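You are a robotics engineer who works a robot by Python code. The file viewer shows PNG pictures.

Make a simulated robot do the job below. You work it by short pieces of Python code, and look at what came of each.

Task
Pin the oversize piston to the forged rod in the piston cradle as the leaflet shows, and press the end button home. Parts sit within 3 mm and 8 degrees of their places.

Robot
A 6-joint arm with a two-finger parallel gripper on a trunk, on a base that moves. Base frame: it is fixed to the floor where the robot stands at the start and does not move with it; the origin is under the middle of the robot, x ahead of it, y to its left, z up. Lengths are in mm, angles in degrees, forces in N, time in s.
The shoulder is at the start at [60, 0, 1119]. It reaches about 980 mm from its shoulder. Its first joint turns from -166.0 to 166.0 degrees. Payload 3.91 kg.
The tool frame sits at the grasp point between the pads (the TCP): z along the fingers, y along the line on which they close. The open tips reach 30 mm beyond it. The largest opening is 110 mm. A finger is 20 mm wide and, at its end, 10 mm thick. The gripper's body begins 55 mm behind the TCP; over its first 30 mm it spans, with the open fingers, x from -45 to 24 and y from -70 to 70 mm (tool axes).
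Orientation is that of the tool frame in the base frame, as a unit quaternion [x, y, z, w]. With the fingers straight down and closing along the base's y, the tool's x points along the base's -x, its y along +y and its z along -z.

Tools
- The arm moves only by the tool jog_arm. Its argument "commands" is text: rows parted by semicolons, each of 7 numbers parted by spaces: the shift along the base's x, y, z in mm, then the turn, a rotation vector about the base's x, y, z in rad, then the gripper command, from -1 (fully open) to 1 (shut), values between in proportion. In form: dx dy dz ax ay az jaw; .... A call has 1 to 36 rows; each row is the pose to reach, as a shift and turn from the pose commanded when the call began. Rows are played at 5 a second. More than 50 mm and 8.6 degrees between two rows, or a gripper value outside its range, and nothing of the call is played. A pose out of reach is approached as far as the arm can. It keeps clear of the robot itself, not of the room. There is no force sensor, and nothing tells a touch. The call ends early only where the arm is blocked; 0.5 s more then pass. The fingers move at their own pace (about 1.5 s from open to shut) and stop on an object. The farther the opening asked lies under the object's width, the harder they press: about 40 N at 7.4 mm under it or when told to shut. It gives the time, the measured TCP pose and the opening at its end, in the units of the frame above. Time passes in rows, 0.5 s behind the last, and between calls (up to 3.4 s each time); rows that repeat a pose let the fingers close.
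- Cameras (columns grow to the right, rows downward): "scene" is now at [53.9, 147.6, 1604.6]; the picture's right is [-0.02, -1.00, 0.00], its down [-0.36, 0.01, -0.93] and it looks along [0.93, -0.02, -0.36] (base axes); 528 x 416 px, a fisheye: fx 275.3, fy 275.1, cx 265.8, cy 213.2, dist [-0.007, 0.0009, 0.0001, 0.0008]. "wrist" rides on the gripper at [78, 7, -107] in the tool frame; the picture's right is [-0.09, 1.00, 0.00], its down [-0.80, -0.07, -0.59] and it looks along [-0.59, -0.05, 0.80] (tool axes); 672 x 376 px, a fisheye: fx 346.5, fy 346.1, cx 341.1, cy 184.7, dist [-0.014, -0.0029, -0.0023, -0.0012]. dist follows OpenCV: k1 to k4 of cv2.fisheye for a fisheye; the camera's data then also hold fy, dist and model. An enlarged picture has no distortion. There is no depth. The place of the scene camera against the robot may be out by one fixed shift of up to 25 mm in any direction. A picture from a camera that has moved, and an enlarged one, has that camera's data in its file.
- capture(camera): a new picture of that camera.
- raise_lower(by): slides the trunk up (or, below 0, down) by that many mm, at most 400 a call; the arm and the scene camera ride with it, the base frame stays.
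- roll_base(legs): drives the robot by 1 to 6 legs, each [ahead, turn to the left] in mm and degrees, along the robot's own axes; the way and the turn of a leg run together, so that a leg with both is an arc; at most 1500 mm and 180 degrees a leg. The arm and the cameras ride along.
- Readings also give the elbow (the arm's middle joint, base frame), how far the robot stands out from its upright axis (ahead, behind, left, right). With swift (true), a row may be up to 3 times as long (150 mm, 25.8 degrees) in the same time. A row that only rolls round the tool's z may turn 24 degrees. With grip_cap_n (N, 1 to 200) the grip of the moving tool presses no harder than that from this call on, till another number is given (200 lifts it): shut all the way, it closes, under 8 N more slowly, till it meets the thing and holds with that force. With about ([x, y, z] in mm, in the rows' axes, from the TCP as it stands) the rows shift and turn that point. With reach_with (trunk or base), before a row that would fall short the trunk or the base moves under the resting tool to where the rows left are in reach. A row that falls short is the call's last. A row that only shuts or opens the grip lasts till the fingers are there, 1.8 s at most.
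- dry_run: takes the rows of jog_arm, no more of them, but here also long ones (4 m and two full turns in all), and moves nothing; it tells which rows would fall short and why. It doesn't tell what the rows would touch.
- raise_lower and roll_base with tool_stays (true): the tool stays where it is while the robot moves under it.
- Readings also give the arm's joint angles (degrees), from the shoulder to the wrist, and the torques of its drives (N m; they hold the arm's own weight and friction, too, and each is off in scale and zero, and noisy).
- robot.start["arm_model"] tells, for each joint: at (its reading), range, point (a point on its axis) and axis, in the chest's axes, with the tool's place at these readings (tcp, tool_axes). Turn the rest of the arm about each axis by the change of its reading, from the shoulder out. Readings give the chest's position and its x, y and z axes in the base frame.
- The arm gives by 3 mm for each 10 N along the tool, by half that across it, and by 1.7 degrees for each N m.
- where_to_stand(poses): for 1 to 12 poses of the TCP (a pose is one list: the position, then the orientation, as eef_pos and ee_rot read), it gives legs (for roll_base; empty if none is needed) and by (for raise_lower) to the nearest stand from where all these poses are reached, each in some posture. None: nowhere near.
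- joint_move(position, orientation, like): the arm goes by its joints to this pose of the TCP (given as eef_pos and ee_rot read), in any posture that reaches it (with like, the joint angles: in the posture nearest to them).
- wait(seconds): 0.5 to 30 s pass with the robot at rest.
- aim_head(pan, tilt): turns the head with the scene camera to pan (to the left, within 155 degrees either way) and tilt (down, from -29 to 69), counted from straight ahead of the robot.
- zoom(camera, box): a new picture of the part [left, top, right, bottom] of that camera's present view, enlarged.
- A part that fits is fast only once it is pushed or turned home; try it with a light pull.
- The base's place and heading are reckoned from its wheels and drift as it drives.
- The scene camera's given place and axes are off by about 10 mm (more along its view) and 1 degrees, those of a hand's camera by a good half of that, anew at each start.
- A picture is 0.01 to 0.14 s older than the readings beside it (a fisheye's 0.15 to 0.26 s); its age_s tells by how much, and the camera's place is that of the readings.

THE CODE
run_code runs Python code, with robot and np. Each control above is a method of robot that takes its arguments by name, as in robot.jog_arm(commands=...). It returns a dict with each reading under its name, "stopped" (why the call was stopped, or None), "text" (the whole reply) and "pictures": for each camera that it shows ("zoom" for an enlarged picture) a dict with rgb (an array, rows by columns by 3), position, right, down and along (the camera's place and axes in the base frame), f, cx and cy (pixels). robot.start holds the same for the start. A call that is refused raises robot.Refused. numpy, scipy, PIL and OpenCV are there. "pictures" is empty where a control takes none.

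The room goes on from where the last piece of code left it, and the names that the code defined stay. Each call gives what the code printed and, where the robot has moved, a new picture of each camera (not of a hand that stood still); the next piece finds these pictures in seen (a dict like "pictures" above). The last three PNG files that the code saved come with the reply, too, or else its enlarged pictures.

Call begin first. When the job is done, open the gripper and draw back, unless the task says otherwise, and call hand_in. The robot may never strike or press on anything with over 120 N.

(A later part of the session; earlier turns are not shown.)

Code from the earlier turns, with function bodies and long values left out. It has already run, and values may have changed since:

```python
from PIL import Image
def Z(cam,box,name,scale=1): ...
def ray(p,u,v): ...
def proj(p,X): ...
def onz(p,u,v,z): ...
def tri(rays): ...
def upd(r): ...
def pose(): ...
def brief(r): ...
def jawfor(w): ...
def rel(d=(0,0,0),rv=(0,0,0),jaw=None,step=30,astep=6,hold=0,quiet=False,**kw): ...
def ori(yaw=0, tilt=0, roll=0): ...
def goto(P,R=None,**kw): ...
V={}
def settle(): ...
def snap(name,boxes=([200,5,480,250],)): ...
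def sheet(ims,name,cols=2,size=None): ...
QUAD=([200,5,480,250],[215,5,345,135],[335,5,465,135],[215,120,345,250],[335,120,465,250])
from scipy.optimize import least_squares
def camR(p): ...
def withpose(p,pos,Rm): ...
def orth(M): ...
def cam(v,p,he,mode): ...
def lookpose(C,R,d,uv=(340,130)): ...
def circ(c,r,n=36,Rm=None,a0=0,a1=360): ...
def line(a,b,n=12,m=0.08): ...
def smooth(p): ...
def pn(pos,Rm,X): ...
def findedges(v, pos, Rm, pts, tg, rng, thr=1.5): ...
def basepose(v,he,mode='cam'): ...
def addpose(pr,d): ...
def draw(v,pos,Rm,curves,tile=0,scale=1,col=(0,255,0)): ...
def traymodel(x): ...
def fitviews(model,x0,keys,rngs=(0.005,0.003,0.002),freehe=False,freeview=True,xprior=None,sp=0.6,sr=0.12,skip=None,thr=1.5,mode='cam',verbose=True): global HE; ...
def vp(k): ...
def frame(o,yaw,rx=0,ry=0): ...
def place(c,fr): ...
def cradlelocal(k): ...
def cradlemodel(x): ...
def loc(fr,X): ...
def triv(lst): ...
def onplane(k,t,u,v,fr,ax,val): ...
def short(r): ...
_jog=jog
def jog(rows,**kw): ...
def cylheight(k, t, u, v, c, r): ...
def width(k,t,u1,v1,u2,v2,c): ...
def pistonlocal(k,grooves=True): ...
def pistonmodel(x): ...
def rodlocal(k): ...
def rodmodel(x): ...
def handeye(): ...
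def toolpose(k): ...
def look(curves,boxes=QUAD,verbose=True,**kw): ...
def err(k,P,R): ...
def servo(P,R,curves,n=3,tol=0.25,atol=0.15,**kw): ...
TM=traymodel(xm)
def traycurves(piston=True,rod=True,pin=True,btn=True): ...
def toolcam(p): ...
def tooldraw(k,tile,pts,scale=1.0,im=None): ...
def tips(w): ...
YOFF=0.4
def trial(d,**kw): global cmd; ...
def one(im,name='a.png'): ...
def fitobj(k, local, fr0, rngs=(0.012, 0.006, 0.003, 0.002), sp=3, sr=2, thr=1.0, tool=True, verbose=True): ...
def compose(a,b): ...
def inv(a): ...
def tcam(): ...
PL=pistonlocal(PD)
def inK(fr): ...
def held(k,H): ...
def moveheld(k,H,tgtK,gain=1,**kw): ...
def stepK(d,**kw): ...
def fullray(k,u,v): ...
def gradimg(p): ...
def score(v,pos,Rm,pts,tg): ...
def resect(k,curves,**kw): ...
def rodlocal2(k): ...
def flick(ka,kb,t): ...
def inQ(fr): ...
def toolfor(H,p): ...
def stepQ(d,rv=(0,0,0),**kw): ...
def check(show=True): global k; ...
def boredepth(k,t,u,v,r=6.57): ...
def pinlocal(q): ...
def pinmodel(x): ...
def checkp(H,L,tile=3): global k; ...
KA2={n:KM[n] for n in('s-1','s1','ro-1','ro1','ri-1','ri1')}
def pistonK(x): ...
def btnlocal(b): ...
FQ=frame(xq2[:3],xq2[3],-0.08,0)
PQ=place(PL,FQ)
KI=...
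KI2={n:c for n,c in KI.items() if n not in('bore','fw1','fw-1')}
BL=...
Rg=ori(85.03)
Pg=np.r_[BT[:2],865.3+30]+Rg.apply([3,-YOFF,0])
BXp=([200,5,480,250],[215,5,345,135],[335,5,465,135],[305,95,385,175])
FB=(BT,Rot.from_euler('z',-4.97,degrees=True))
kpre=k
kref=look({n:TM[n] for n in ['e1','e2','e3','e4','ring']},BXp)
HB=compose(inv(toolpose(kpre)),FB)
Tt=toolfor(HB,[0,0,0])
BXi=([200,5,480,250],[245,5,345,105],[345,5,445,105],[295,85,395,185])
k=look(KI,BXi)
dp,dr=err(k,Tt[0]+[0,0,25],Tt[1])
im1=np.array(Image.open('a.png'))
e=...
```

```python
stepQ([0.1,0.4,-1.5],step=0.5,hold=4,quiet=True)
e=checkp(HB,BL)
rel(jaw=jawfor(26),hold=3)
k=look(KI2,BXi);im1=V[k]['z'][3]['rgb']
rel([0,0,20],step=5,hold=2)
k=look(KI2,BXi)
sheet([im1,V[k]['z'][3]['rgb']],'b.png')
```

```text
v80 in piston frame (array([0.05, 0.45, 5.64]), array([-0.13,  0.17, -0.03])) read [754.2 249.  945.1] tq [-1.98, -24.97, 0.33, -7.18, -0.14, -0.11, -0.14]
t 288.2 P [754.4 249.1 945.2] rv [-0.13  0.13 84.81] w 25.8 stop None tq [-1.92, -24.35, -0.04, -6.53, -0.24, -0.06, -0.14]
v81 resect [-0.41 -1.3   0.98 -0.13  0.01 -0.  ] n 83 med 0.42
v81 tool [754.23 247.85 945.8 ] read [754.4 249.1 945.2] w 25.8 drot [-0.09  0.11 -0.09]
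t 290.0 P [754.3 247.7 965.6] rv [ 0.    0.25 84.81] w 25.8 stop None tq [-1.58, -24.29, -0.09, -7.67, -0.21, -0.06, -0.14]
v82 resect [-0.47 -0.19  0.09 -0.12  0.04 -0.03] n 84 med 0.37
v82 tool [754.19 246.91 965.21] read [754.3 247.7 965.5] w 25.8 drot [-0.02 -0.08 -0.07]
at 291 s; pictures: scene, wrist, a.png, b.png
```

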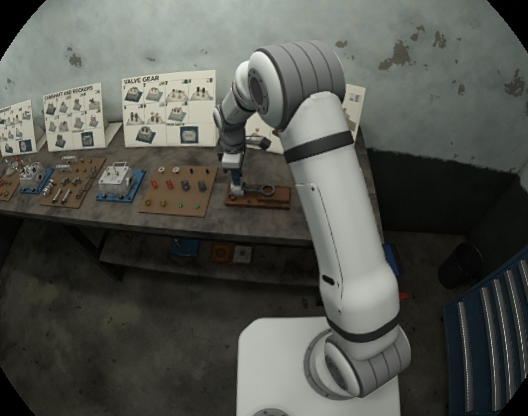

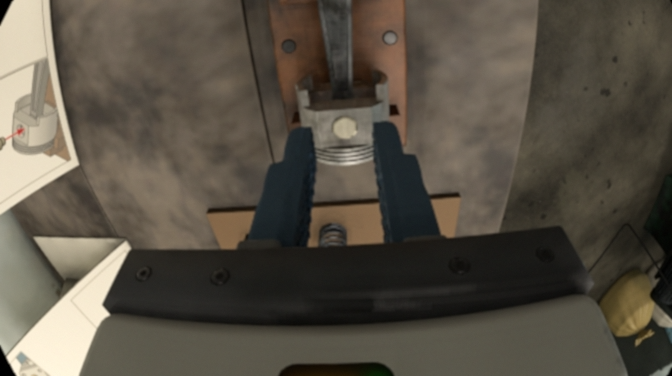

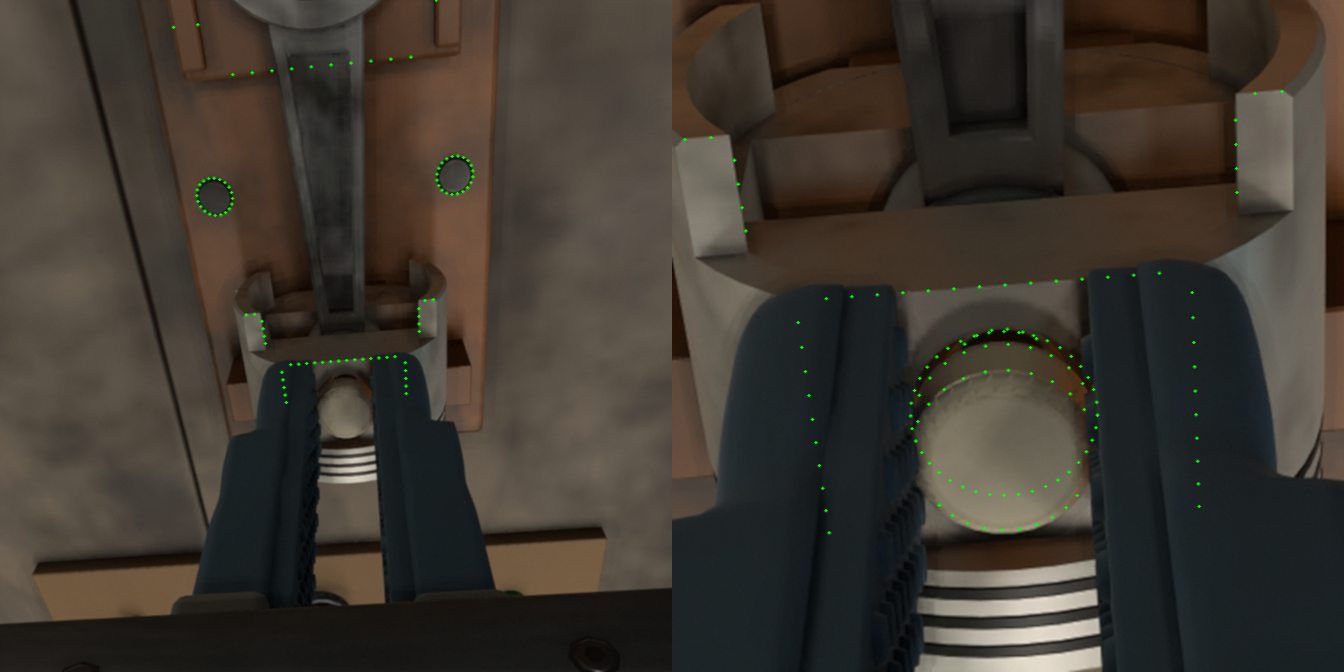

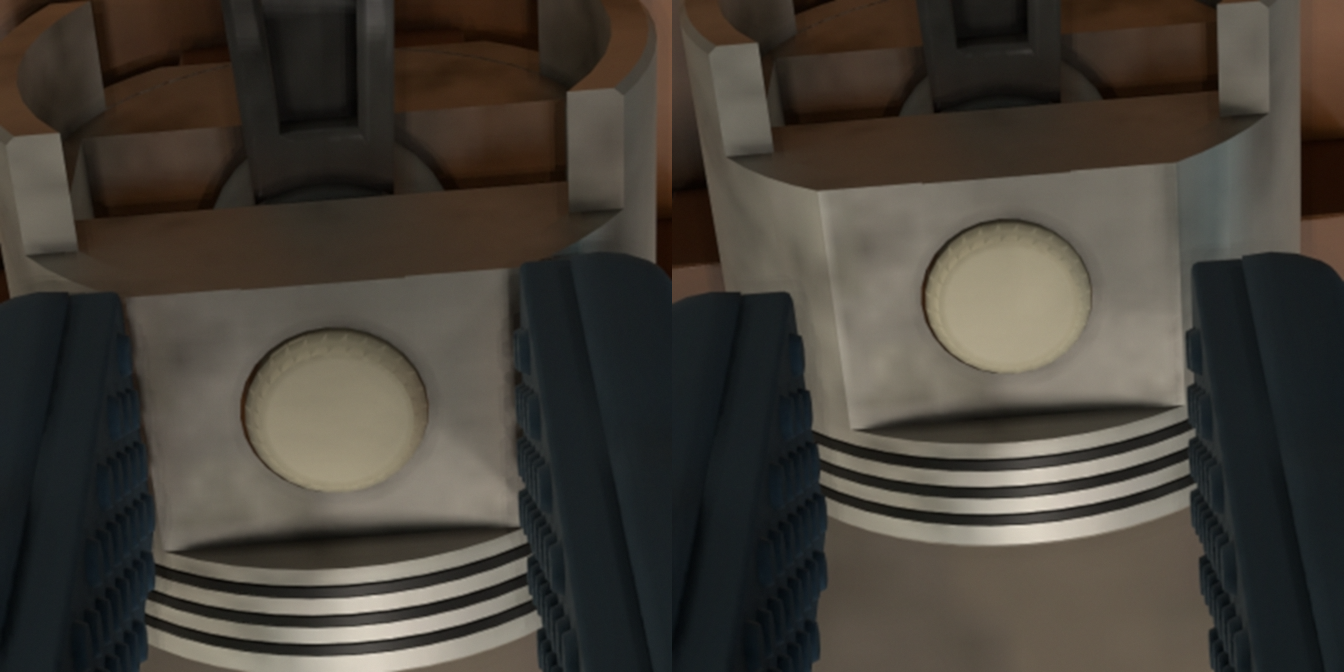

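```python
PLb={n:PL[n] for n in PL if n!='bore'}
def btnheight(k,tile=3):
    fq=fitobj(k,PLb,FQ,tool=False,rngs=(0.004,0.002,0.0015),sp=1,sr=0.5,verbose=False)
    L={'far':BL['far']};pts,tg=L['far'];cp=vp(k);z=1.3
    for rng in (0.004,0.002):
        i,a,nr,g=findedges(V[k],*cp,fq[1].apply(pts+[0,0,z])+fq[0],fq[1].apply(tg),rng,1.0)
        z=least_squares(lambda z:np.sum((pn(*cp,fq[1].apply(pts[i]+[0,0,z[0]])+fq[0])-a)*nr,1)*1600,[z],loss='soft_l1').x[0]
    return round(z,2),inK(fq)
print(btnheight('v81'),btnheight('v82'));kbefore=k
HT=(np.array([-3,YOFF,30.0]),HB[1])   # the fingertips' pressing point
rel(jaw=1,hold=2)
Tt=toolfor(HT,[0,0,5]);dp,dr=err(k,*Tt);rel(dp,dr*0.5,step=3,hold=5)
e=checkp(HT,{'t':circ([0,0,0],6.38,16)})
```

```text
(np.float64(1.65), (array([-0.09,  0.35, 42.45]), array([-0.28, -0.03,  0.04]))) (np.float64(1.75), (array([-0.09,  0.28, 42.63]), array([-0.14, -0.01,  0.07])))
t 292.3 P [753.8 248.  965.4] rv [-0.5  -0.25 84.81] w 0.2 stop None tq [-1.83, -24.45, 0.04, -7.17, -0.13, -0.07, -0.11]
t 294.6 P [753.3 248.2 950.6] rv [-0.5  -0.25 84.81] w 0.2 stop None tq [-2.13, -24.98, 0.54, -7.25, -0.17, -0.11, -0.14]
v83 in piston frame (array([-0.23,  0.35,  5.17]), array([-0.01, -0.16, -0.05])) read [753.3 248.2 950.6] tq [-1.57, -24.74, -0.1, -6.84, -0.15, -0.08, -0.17]
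at 295 s; pictures: scene, wrist, a.png
```

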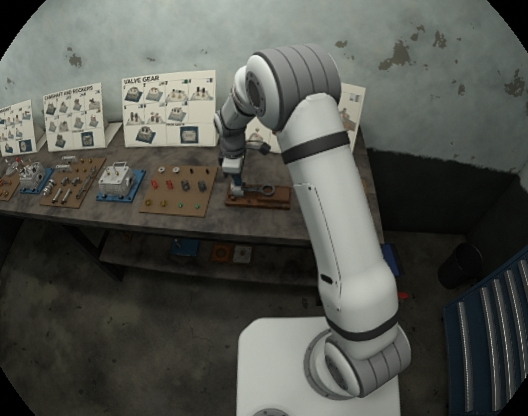

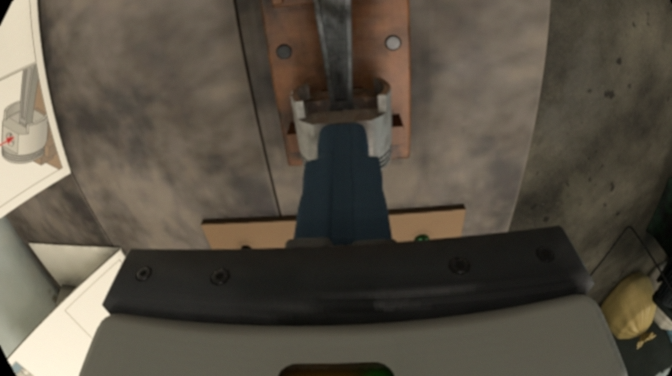

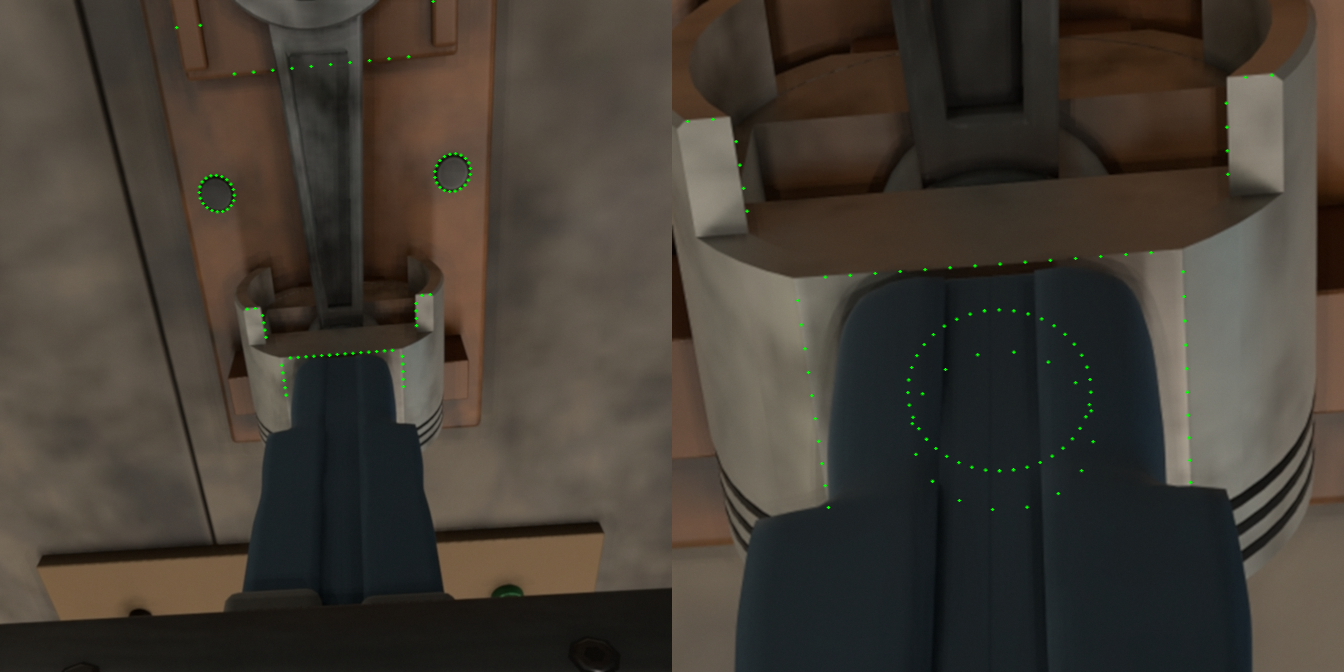

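```python
tq0=-24.8;tot=0
for dz in (-5,-3,-3,-3,-2.5):
    r=_jog([[0,0,dz*(i+1)/5,0,0,0,1] for i in range(5)]+[[0,0,dz,0,0,0,1]]*3);tot+=dz
    if short(r): print(r['text'])
    e=checkp(HT,{'t':circ([0,0,0],6.38,16)})
    F=(V[k]['tq'][1]-tq0)/0.58;print('commanded',tot,'force about',round(F,1))
    if F>38 or short(r): break
```

```text
v84 in piston frame (array([-0.24,  0.96,  3.03]), array([ 0.19, -0.29, -0.03])) read [752.7 248.2 946.7] tq [-1.29, -20.7, 0.54, -4.43, -0.36, 0.22, -0.19]
commanded -5 force about 7.1
v85 in piston frame (array([-0.09,  1.13,  2.98]), array([ 0.06, -0.28, -0.07])) read [752.9 248.4 946.7] tq [-1.71, -18.17, 0.43, -4.48, -0.18, -0.33, -0.15]
commanded -8 force about 11.4
v86 in piston frame (array([-0.09,  1.17,  2.81]), array([ 0.09, -0.38, -0.04])) read [752.9 248.4 946.6] tq [-2.03, -14.89, 0.21, -2.82, -0.15, -0.48, -0.14]
commanded -11 force about 17.1
v87 in piston frame (array([-0.06,  1.05,  3.  ]), array([ 0.28, -0.46, -0.01])) read [752.8 248.3 946.6] tq [-0.93, -10.82, 0.55, -0.31, -0.47, -0.46, -0.18]
commanded -14 force about 24.1
v88 in piston frame (array([-0.08,  1.1 ,  2.82]), array([ 0.31, -0.58,  0.  ])) read [752.8 248.2 946.5] tq [-0.79, -6.97, 0.41, 0.99, -0.46, -0.65, -0.15]
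commanded -16.5 force about 30.7
at 306 s; pictures: scene, wrist, a.png
```

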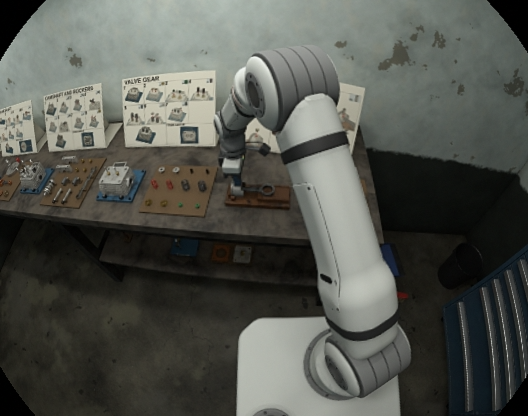

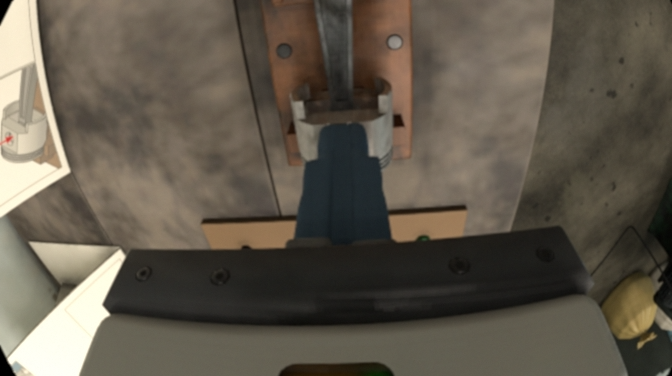

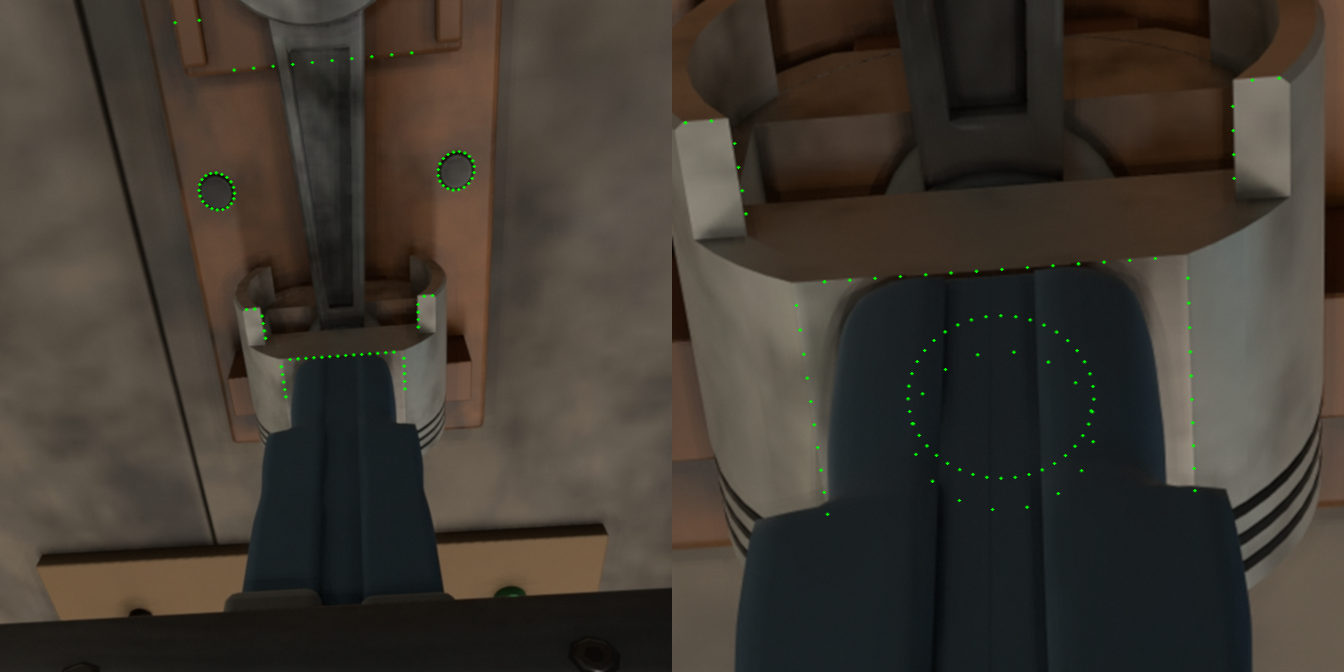

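```python
rel([0,0,16.5],step=2,hold=2)
rel([0,0,15],step=5);rel(jaw=jawfor(26),hold=3)
k=look(KI2,BXi);print(btnheight(k),btnheight(kbefore));kafter=k
sheet([V[kbefore]['z'][3]['rgb'],V[k]['z'][3]['rgb']],'a.png')
rel([0,0,40],step=15,jaw=-1)
goto([740,150,1020],ori(0,0),hold=2)
goto([790,110,1020],ori(-10,-8),hold=2)
```

```text
t 308.4 P [753.8 247.8 949.3] rv [-0.25 -0.13 84.73] w 0.2 stop None tq [-1.84, -24.7, 0.25, -7.05, -0.2, -0.09, -0.14]
t 309.4 P [753.2 250.8 964.7] rv [-0.25 -0.13 84.73] w 0.2 stop None tq [-1.68, -25.11, 0.03, -7.48, -0.22, 0.0, -0.12]
t 310.7 P [752.9 250.4 964.4] rv [-0.25 -0.13 84.73] w 26.3 stop None tq [-1.79, -24.66, 0.44, -6.83, -0.22, -0.09, -0.09]
v89 resect [ 0.1   0.65  0.76 -0.15  0.07 -0.03] n 84 med 0.65
v89 tool [753.34 248.57 965.02] read [752.9 250.4 964.4] w 26.3 drot [-0.12  0.   -0.03]
(np.float64(2.52), (array([-0.12,  0.05, 43.06]), array([-0.18,  0.06, -0.02]))) (np.float64(1.75), (array([-0.09,  0.28, 42.63]), array([-0.14, -0.01,  0.07])))
t 312.6 P [ 752.8  248.7 1006.5] rv [-0.25 -0.25 84.89] w 109.5 stop None tq [-1.72, -24.13, 0.04, -7.37, -0.25, -0.09, -0.2]
t 316.2 P [ 740.2  149.6 1017.3] rv [ 0.11  0.11 -0.11] w 109.5 stop None tq [-1.52, -21.29, 0.06, -7.99, -0.16, -0.03, -0.17]
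t 317.4 P [ 790.3  111.8 1020.9] rv [-0.92 -7.81 -9.65] w 109.5 stop None tq [-2.16, -22.99, 0.22, -7.41, -0.33, -0.24, -0.15]
at 317 s; pictures: scene, wrist, a.png
```

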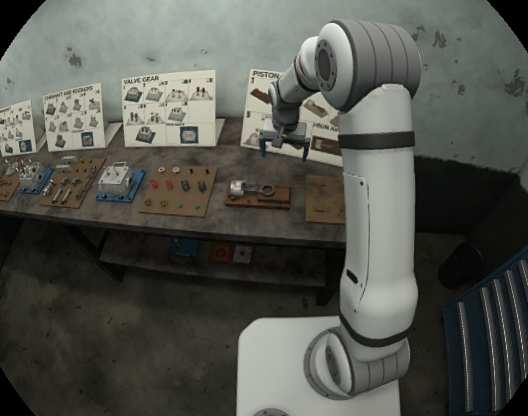

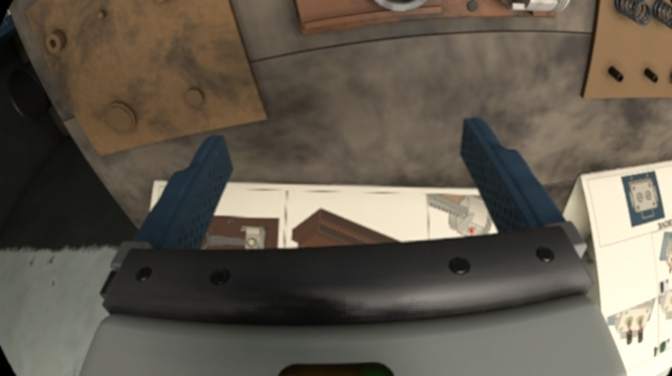

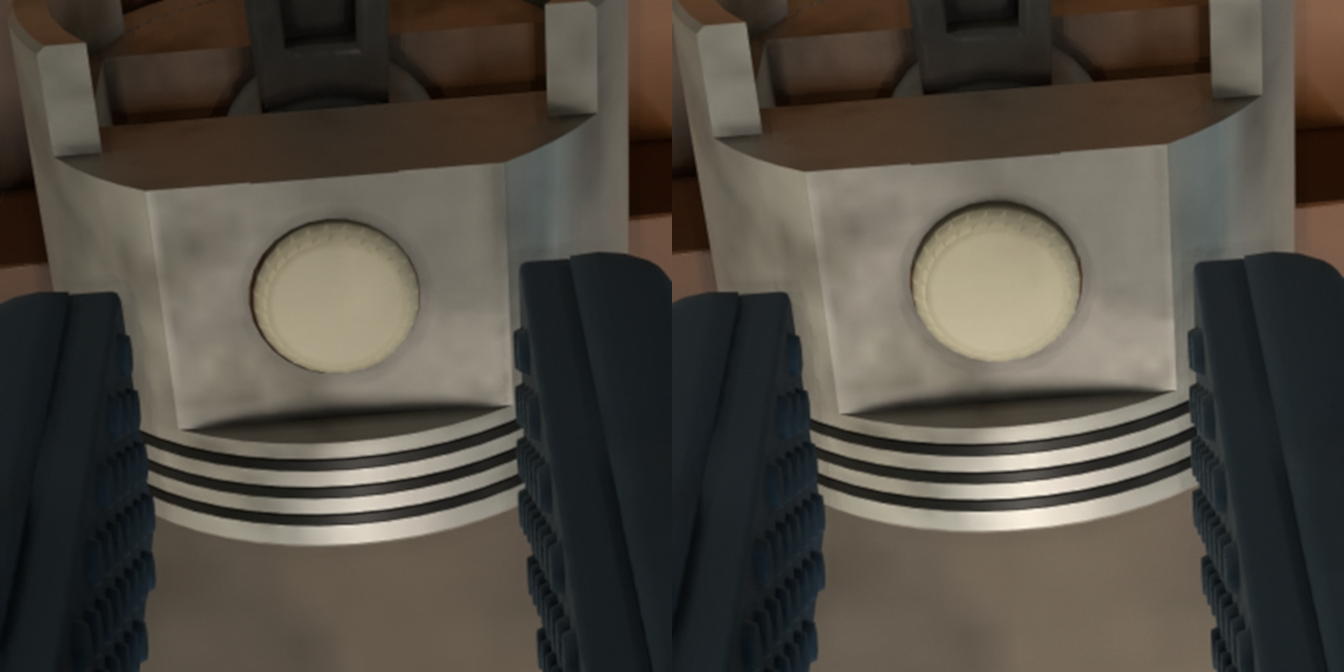

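```python
goto([850,110,1100],ori(-10,-10),hold=2)
c=robot.capture(camera='wrist')['pictures']['wrist']
p=Z('wrist',[230,130,470,260],'a.png',1.5)
```

```text
t 318.8 P [ 849.4  108.6 1100.9] rv [ -0.69 -10.11 -10.23] w 109.5 stop None tq [-1.78, -23.98, 0.15, -8.15, -0.24, -0.39, -0.23]
at 319 s; pictures: scene, wrist, a.png
```

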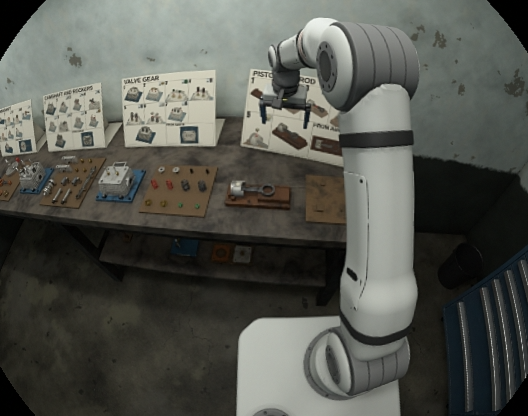

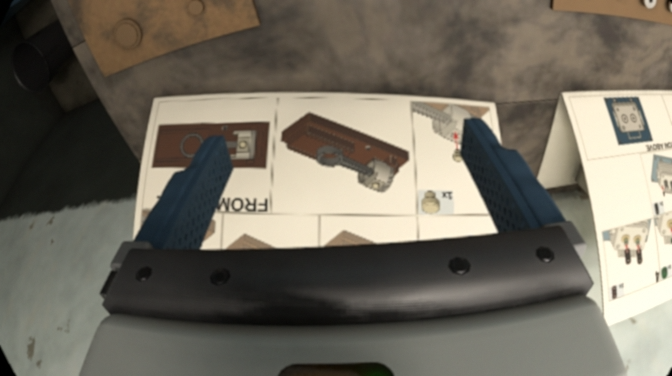

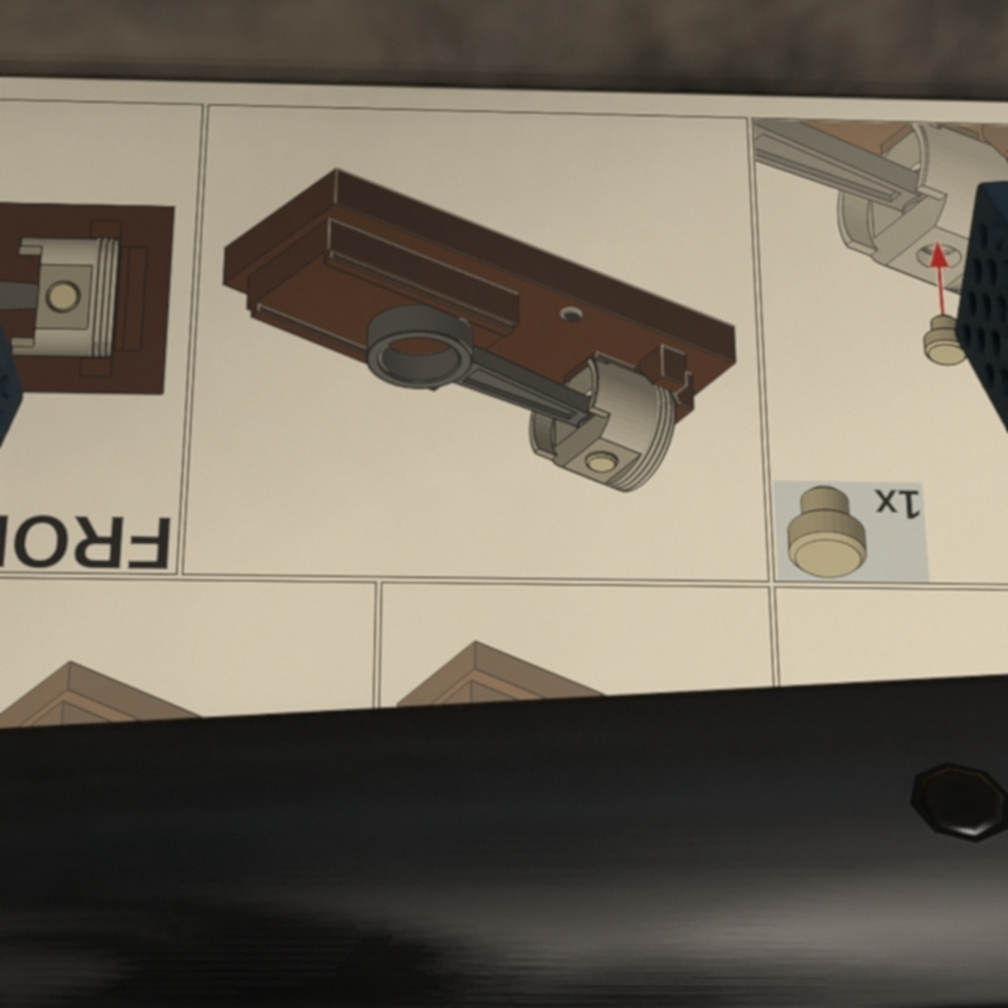

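```python
p=robot.zoom(camera='wrist',box=[355,155,400,200])['pictures']['zoom'];leaf=p['rgb'][::-1,::-1].copy()
p=robot.zoom(camera='wrist',box=[408,180,453,225])['pictures']['zoom'];leaf2=p['rgb'][::-1,::-1].copy()
goto([760,150,1050],ori(0,0))
ks=[]
for y,t,d in [(0,-12,235),(50,-15,235),(-60,-10,235)]:
    R=ori(y,t);P=lookpose(FQ[0],R,d,(340,150));print(P);assert P[2]>965
    goto(P,R,quiet=True,hold=2);ks.append(look({**KA2,**{n:PQ[n] for n in PQ if n!='bore'}},QUAD+([310,120,370,180],)))
    print(btnheight(ks[-1]))
sheet([leaf]+[V[k]['z'][5]['rgb'][::-1,::-1].copy() for k in ks],'a.png')
one(leaf2,'b.png')
```

```text
t 320.2 P [ 759.7  150.1 1048.8] rv [ 0.   -0.23  0.  ] w 109.5 stop None tq [-1.66, -21.9, -0.15, -7.87, -0.07, -0.02, -0.12]
[692.63 254.15 998.11]
v90 resect [ 0.13  0.34 -0.05 -0.04  0.07 -0.06] n 189 med 0.29
v90 tool [692.33 253.77 998.04] read [694.  253.6 998.3] w 109.5 drot [-0.08  0.11  0.11]
(np.float64(2.36), (array([-0.66,  0.42, 42.87]), array([-0.04, -0.08,  0.04])))
[708.47 202.63 994.8 ]
v91 resect [-1.47 -1.29 -0.04 -0.07  0.   -0.05] n 197 med 0.24
v91 tool [707.81 201.34 995.26] read [708.7 202.3 995.1] w 109.5 drot [-0.09  0.03  0.1 ]
(np.float64(2.25), (array([-0.46, -0.17, 42.98]), array([-0.02,  0.37,  0.24])))
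[ 728.24  302.34 1000.19]
v92 resect [ 0.9   1.08 -1.4  -0.01  0.09 -0.06] n 213 med 0.16
v92 tool [726.55 304.19 999.28] read [727.2 302.5 999.2] w 109.5 drot [-0.19 -0.03 -0.04]
(np.float64(-0.07), (array([-0.1 ,  0.52, 42.33]), array([-0.06, -0.09,  0.02])))
at 330 s; pictures: scene, wrist, a.png, b.png
```

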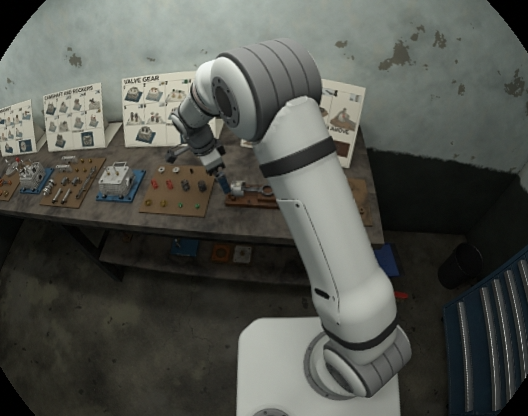

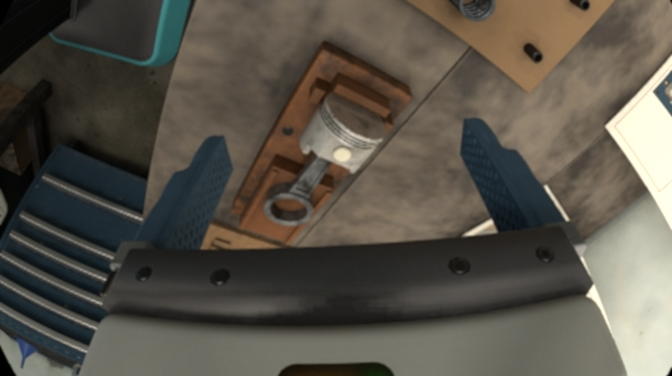

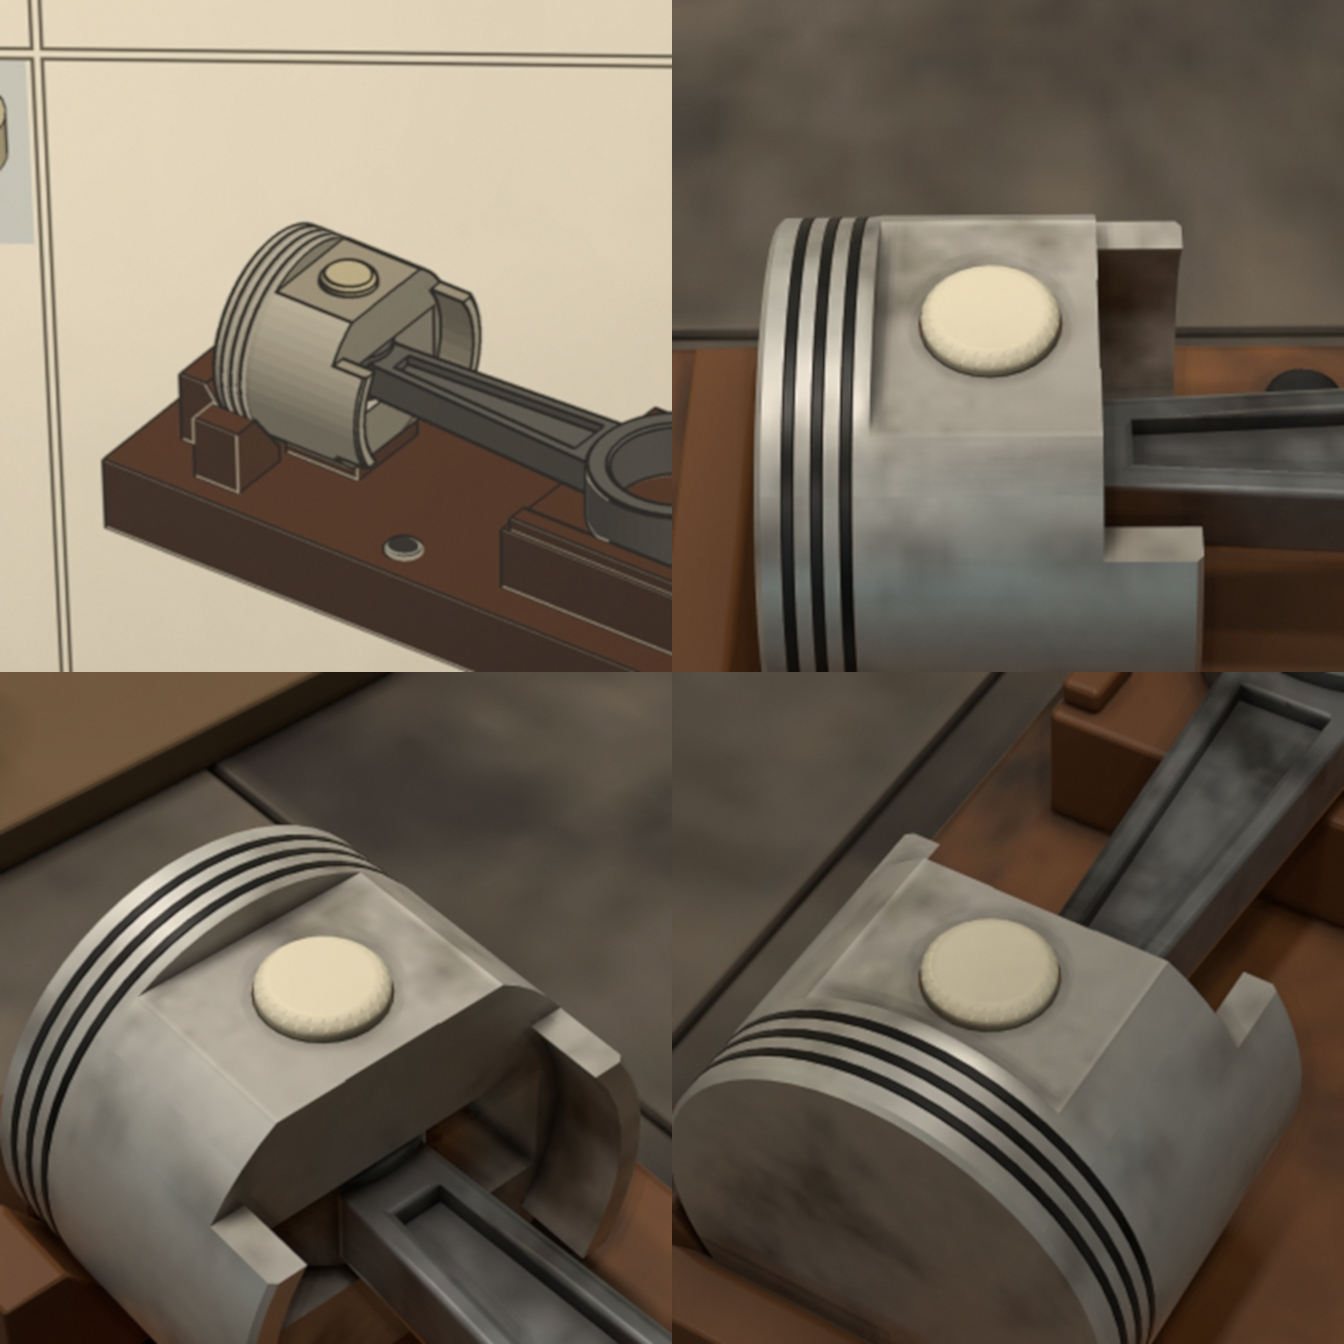

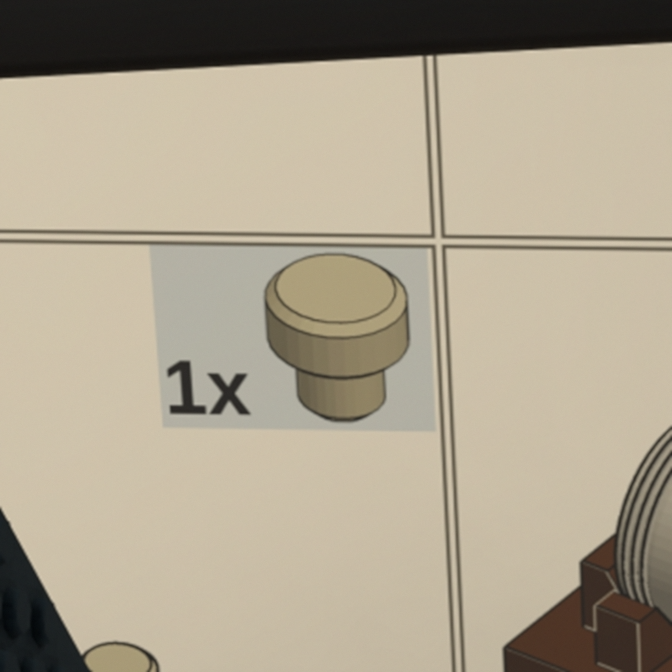

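```python
goto([735,240,1010],ori(10,0),jaw=jawfor(20))
HT=(np.array([-3,YOFF,30.0]),HB[1])
Tt=toolfor(HT,[0,0,0])
goto(Tt[0]+[0,0,25],Tt[1],hold=4)
k=look(KI2,BXi);dp,dr=err(k,Tt[0]+[0,0,5],Tt[1]);rel(dp*[0.7,0.7,1],dr*0.6,step=3,hold=5,quiet=True)
TL={'t':circ([0,0,0],6.38,16)}
e=checkp(HT,TL)
for i in range(4):
    if abs(e[0])<0.3 and abs(e[1])<0.9: break
    stepQ([-0.6*e[0],-0.5*e[1],0],hold=6,quiet=True);e=checkp(HT,TL)
stepQ([0,0,1.0-e[2]],step=0.7,hold=5,quiet=True);e=checkp(HT,TL)
```

```text
t 332.9 P [ 736.3  240.  1010.6] rv [ 0.   -0.11  9.98] w 45.0 stop None tq [-1.77, -23.53, 0.41, -8.16, -0.1, -0.01, -0.2]
t 336.8 P [752.7 248.4 968.7] rv [-0.13  0.38 84.73] w 19.5 stop None tq [-2.05, -25.14, 0.25, -7.44, -0.21, -0.1, -0.07]
v93 resect [ 0.65  0.03  1.23 -0.15  0.05 -0.02] n 82 med 0.69
v93 tool [752.93 246.86 969.2 ] read [752.7 248.4 968.7] w 19.5 drot [-0.04 -0.04 -0.07]
v94 in piston frame (array([ 0.08, -0.46,  5.15]), array([-0.36,  0.11, -0.03])) read [754.1 247.2 949.4] tq [-1.83, -24.65, 0.55, -7.66, -0.21, -0.1, -0.23]
v95 in piston frame (array([-0.37, -0.52,  2.72]), array([-0.19,  0.16, -0.12])) read [753.3 247.6 946.6] tq [-1.75, -25.07, 0.51, -7.26, -0.15, -0.03, -0.16]
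at 343 s; pictures: scene, wrist, a.png
```

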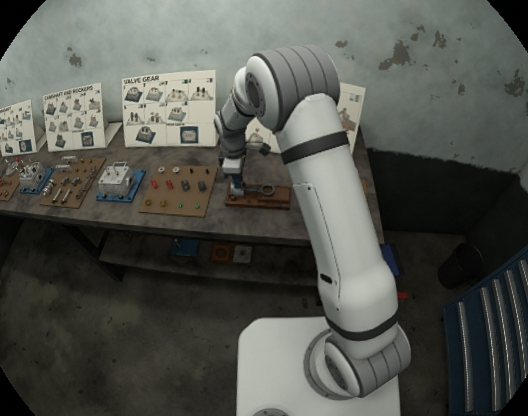

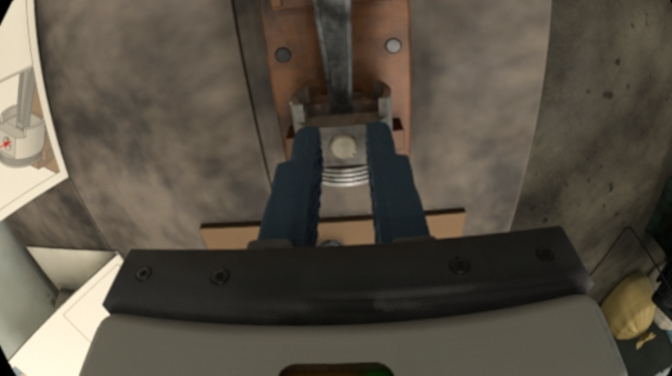

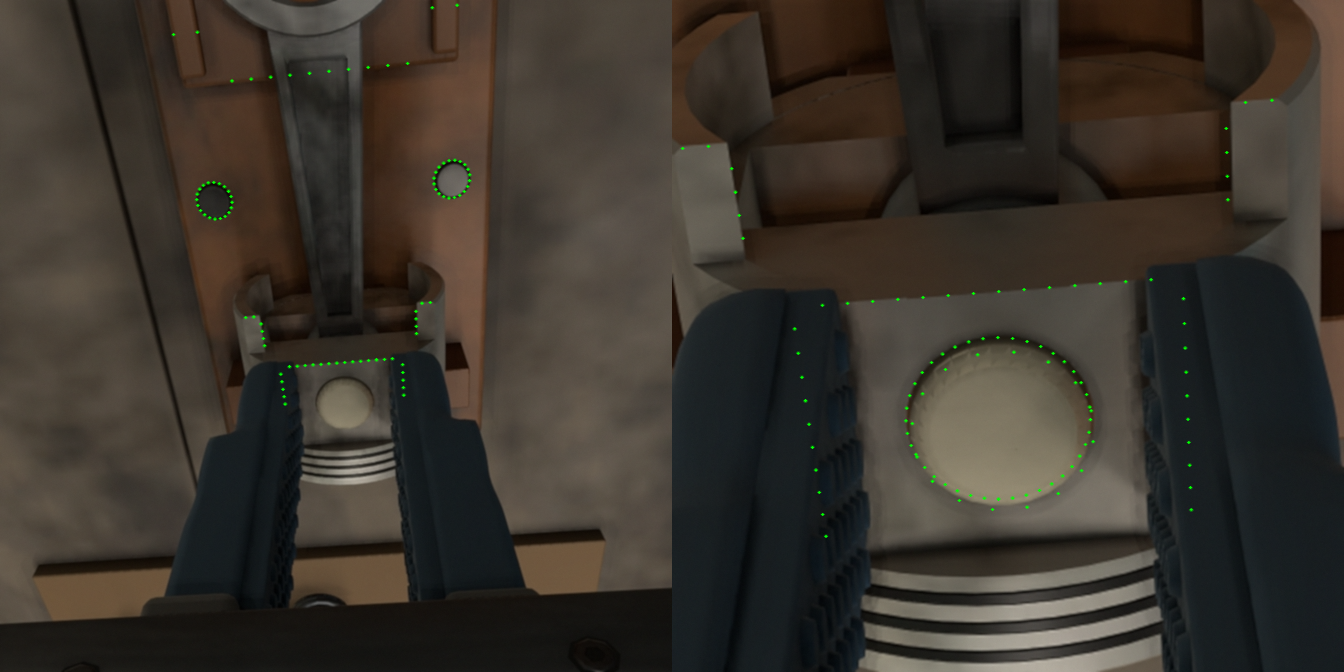

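```python
for i in range(4):
    stepQ([0.1,0,-1.2],step=0.4,hold=5,quiet=True);e=checkp(HT,TL)
    if V[k]['tq'][1]>-23.6: break
r=rel(jaw=1,grip_cap_n=10,hold=4)
e=checkp(HT,TL);kpinch=k
```

```text
v96 in piston frame (array([-0.13, -0.42,  2.12]), array([-0.17,  0.17, -0.12])) read [753.4 247.6 946.1] tq [-1.67, -23.48, 0.3, -6.29, -0.16, -0.06, -0.13]
t 347.7 P [752.4 247.4 945.9] rv [-0.13  0.13 84.89] w 11.9 stop None tq [-1.78, -22.88, 0.03, -5.99, -0.21, -0.06, -0.22]
v97 in piston frame (array([-0.07, -0.42,  1.06]), array([-0.02,  0.1 , -0.03])) read [752.4 247.4 945.9] tq [-1.65, -23.1, 0.53, -6.3, -0.1, -0.06, -0.21]
at 348 s; pictures: scene, wrist, a.png
```

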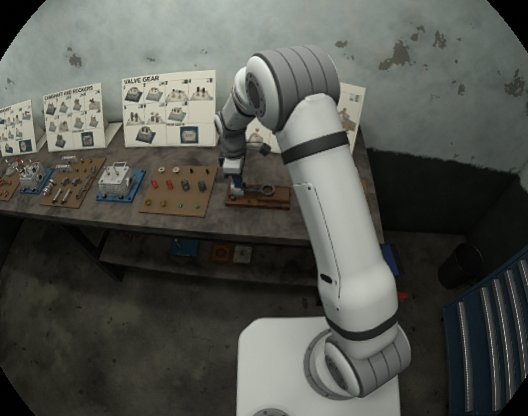

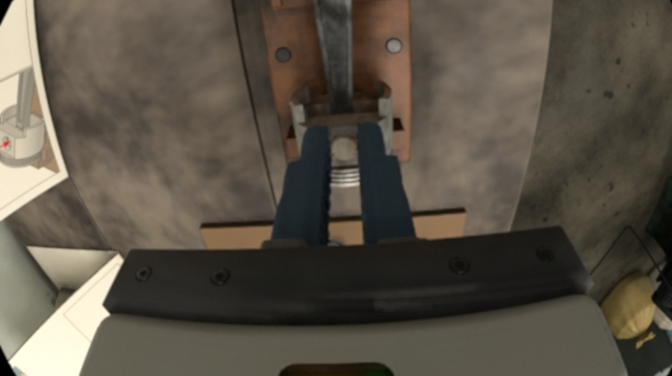

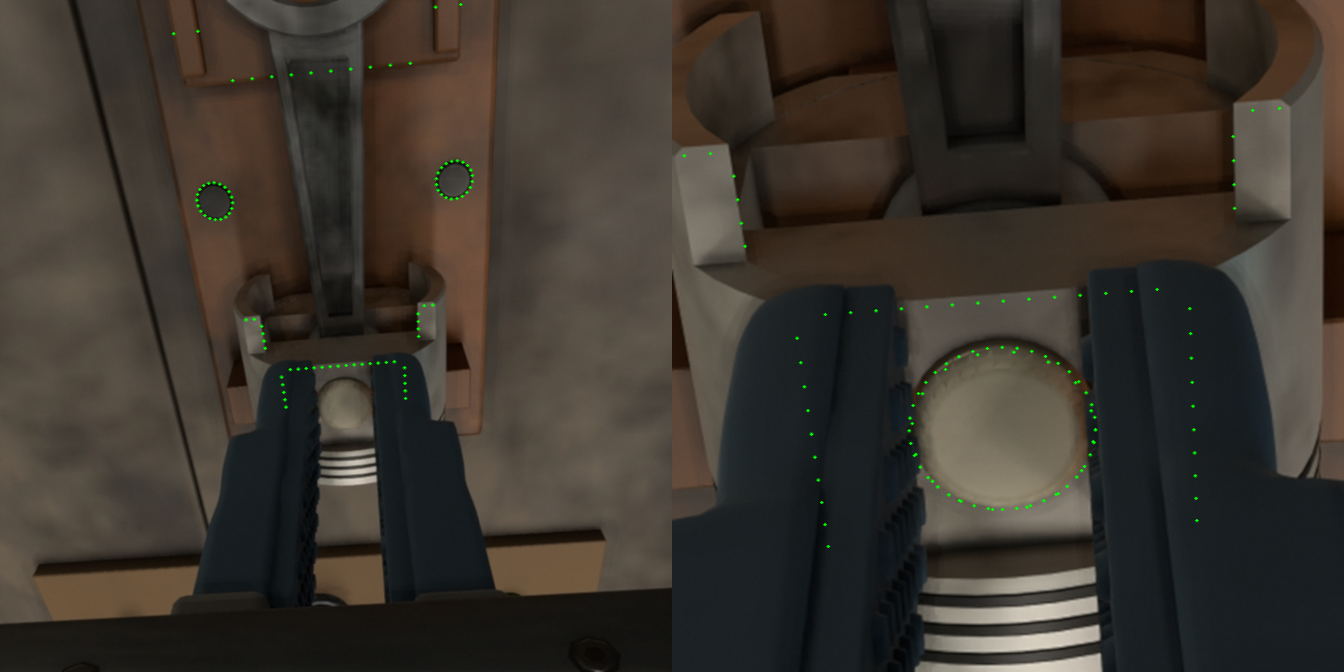

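```python
stepQ([0,0,4],step=0.5,hold=4)
k=look(KA2,BXi);print(V[k]['tq'],V[k]['w'])
sheet([V[kpinch]['z'][3]['rgb'],V[k]['z'][3]['rgb'],flick(kpinch,k,3),flick(kpinch,k,0)],'a.png')
```

```text
t 350.7 P [754.2 248.  948.7] rv [-0.13  0.13 84.89] w 11.8 stop None tq [-1.77, -26.31, 0.1, -7.64, -0.18, -0.05, -0.16]
v98 resect [ 0.58 -0.55  0.64 -0.01 -0.01 -0.01] n 43 med 0.25
v98 tool [754.21 246.69 948.2 ] read [754.2 248.  948.7] w 11.8 drot [ 0.01  0.01 -0.17]
[-1.64, -26.02, 0.54, -7.41, -0.17, -0.09, -0.15] 11.8
at 351 s; pictures: scene, wrist, a.png
```

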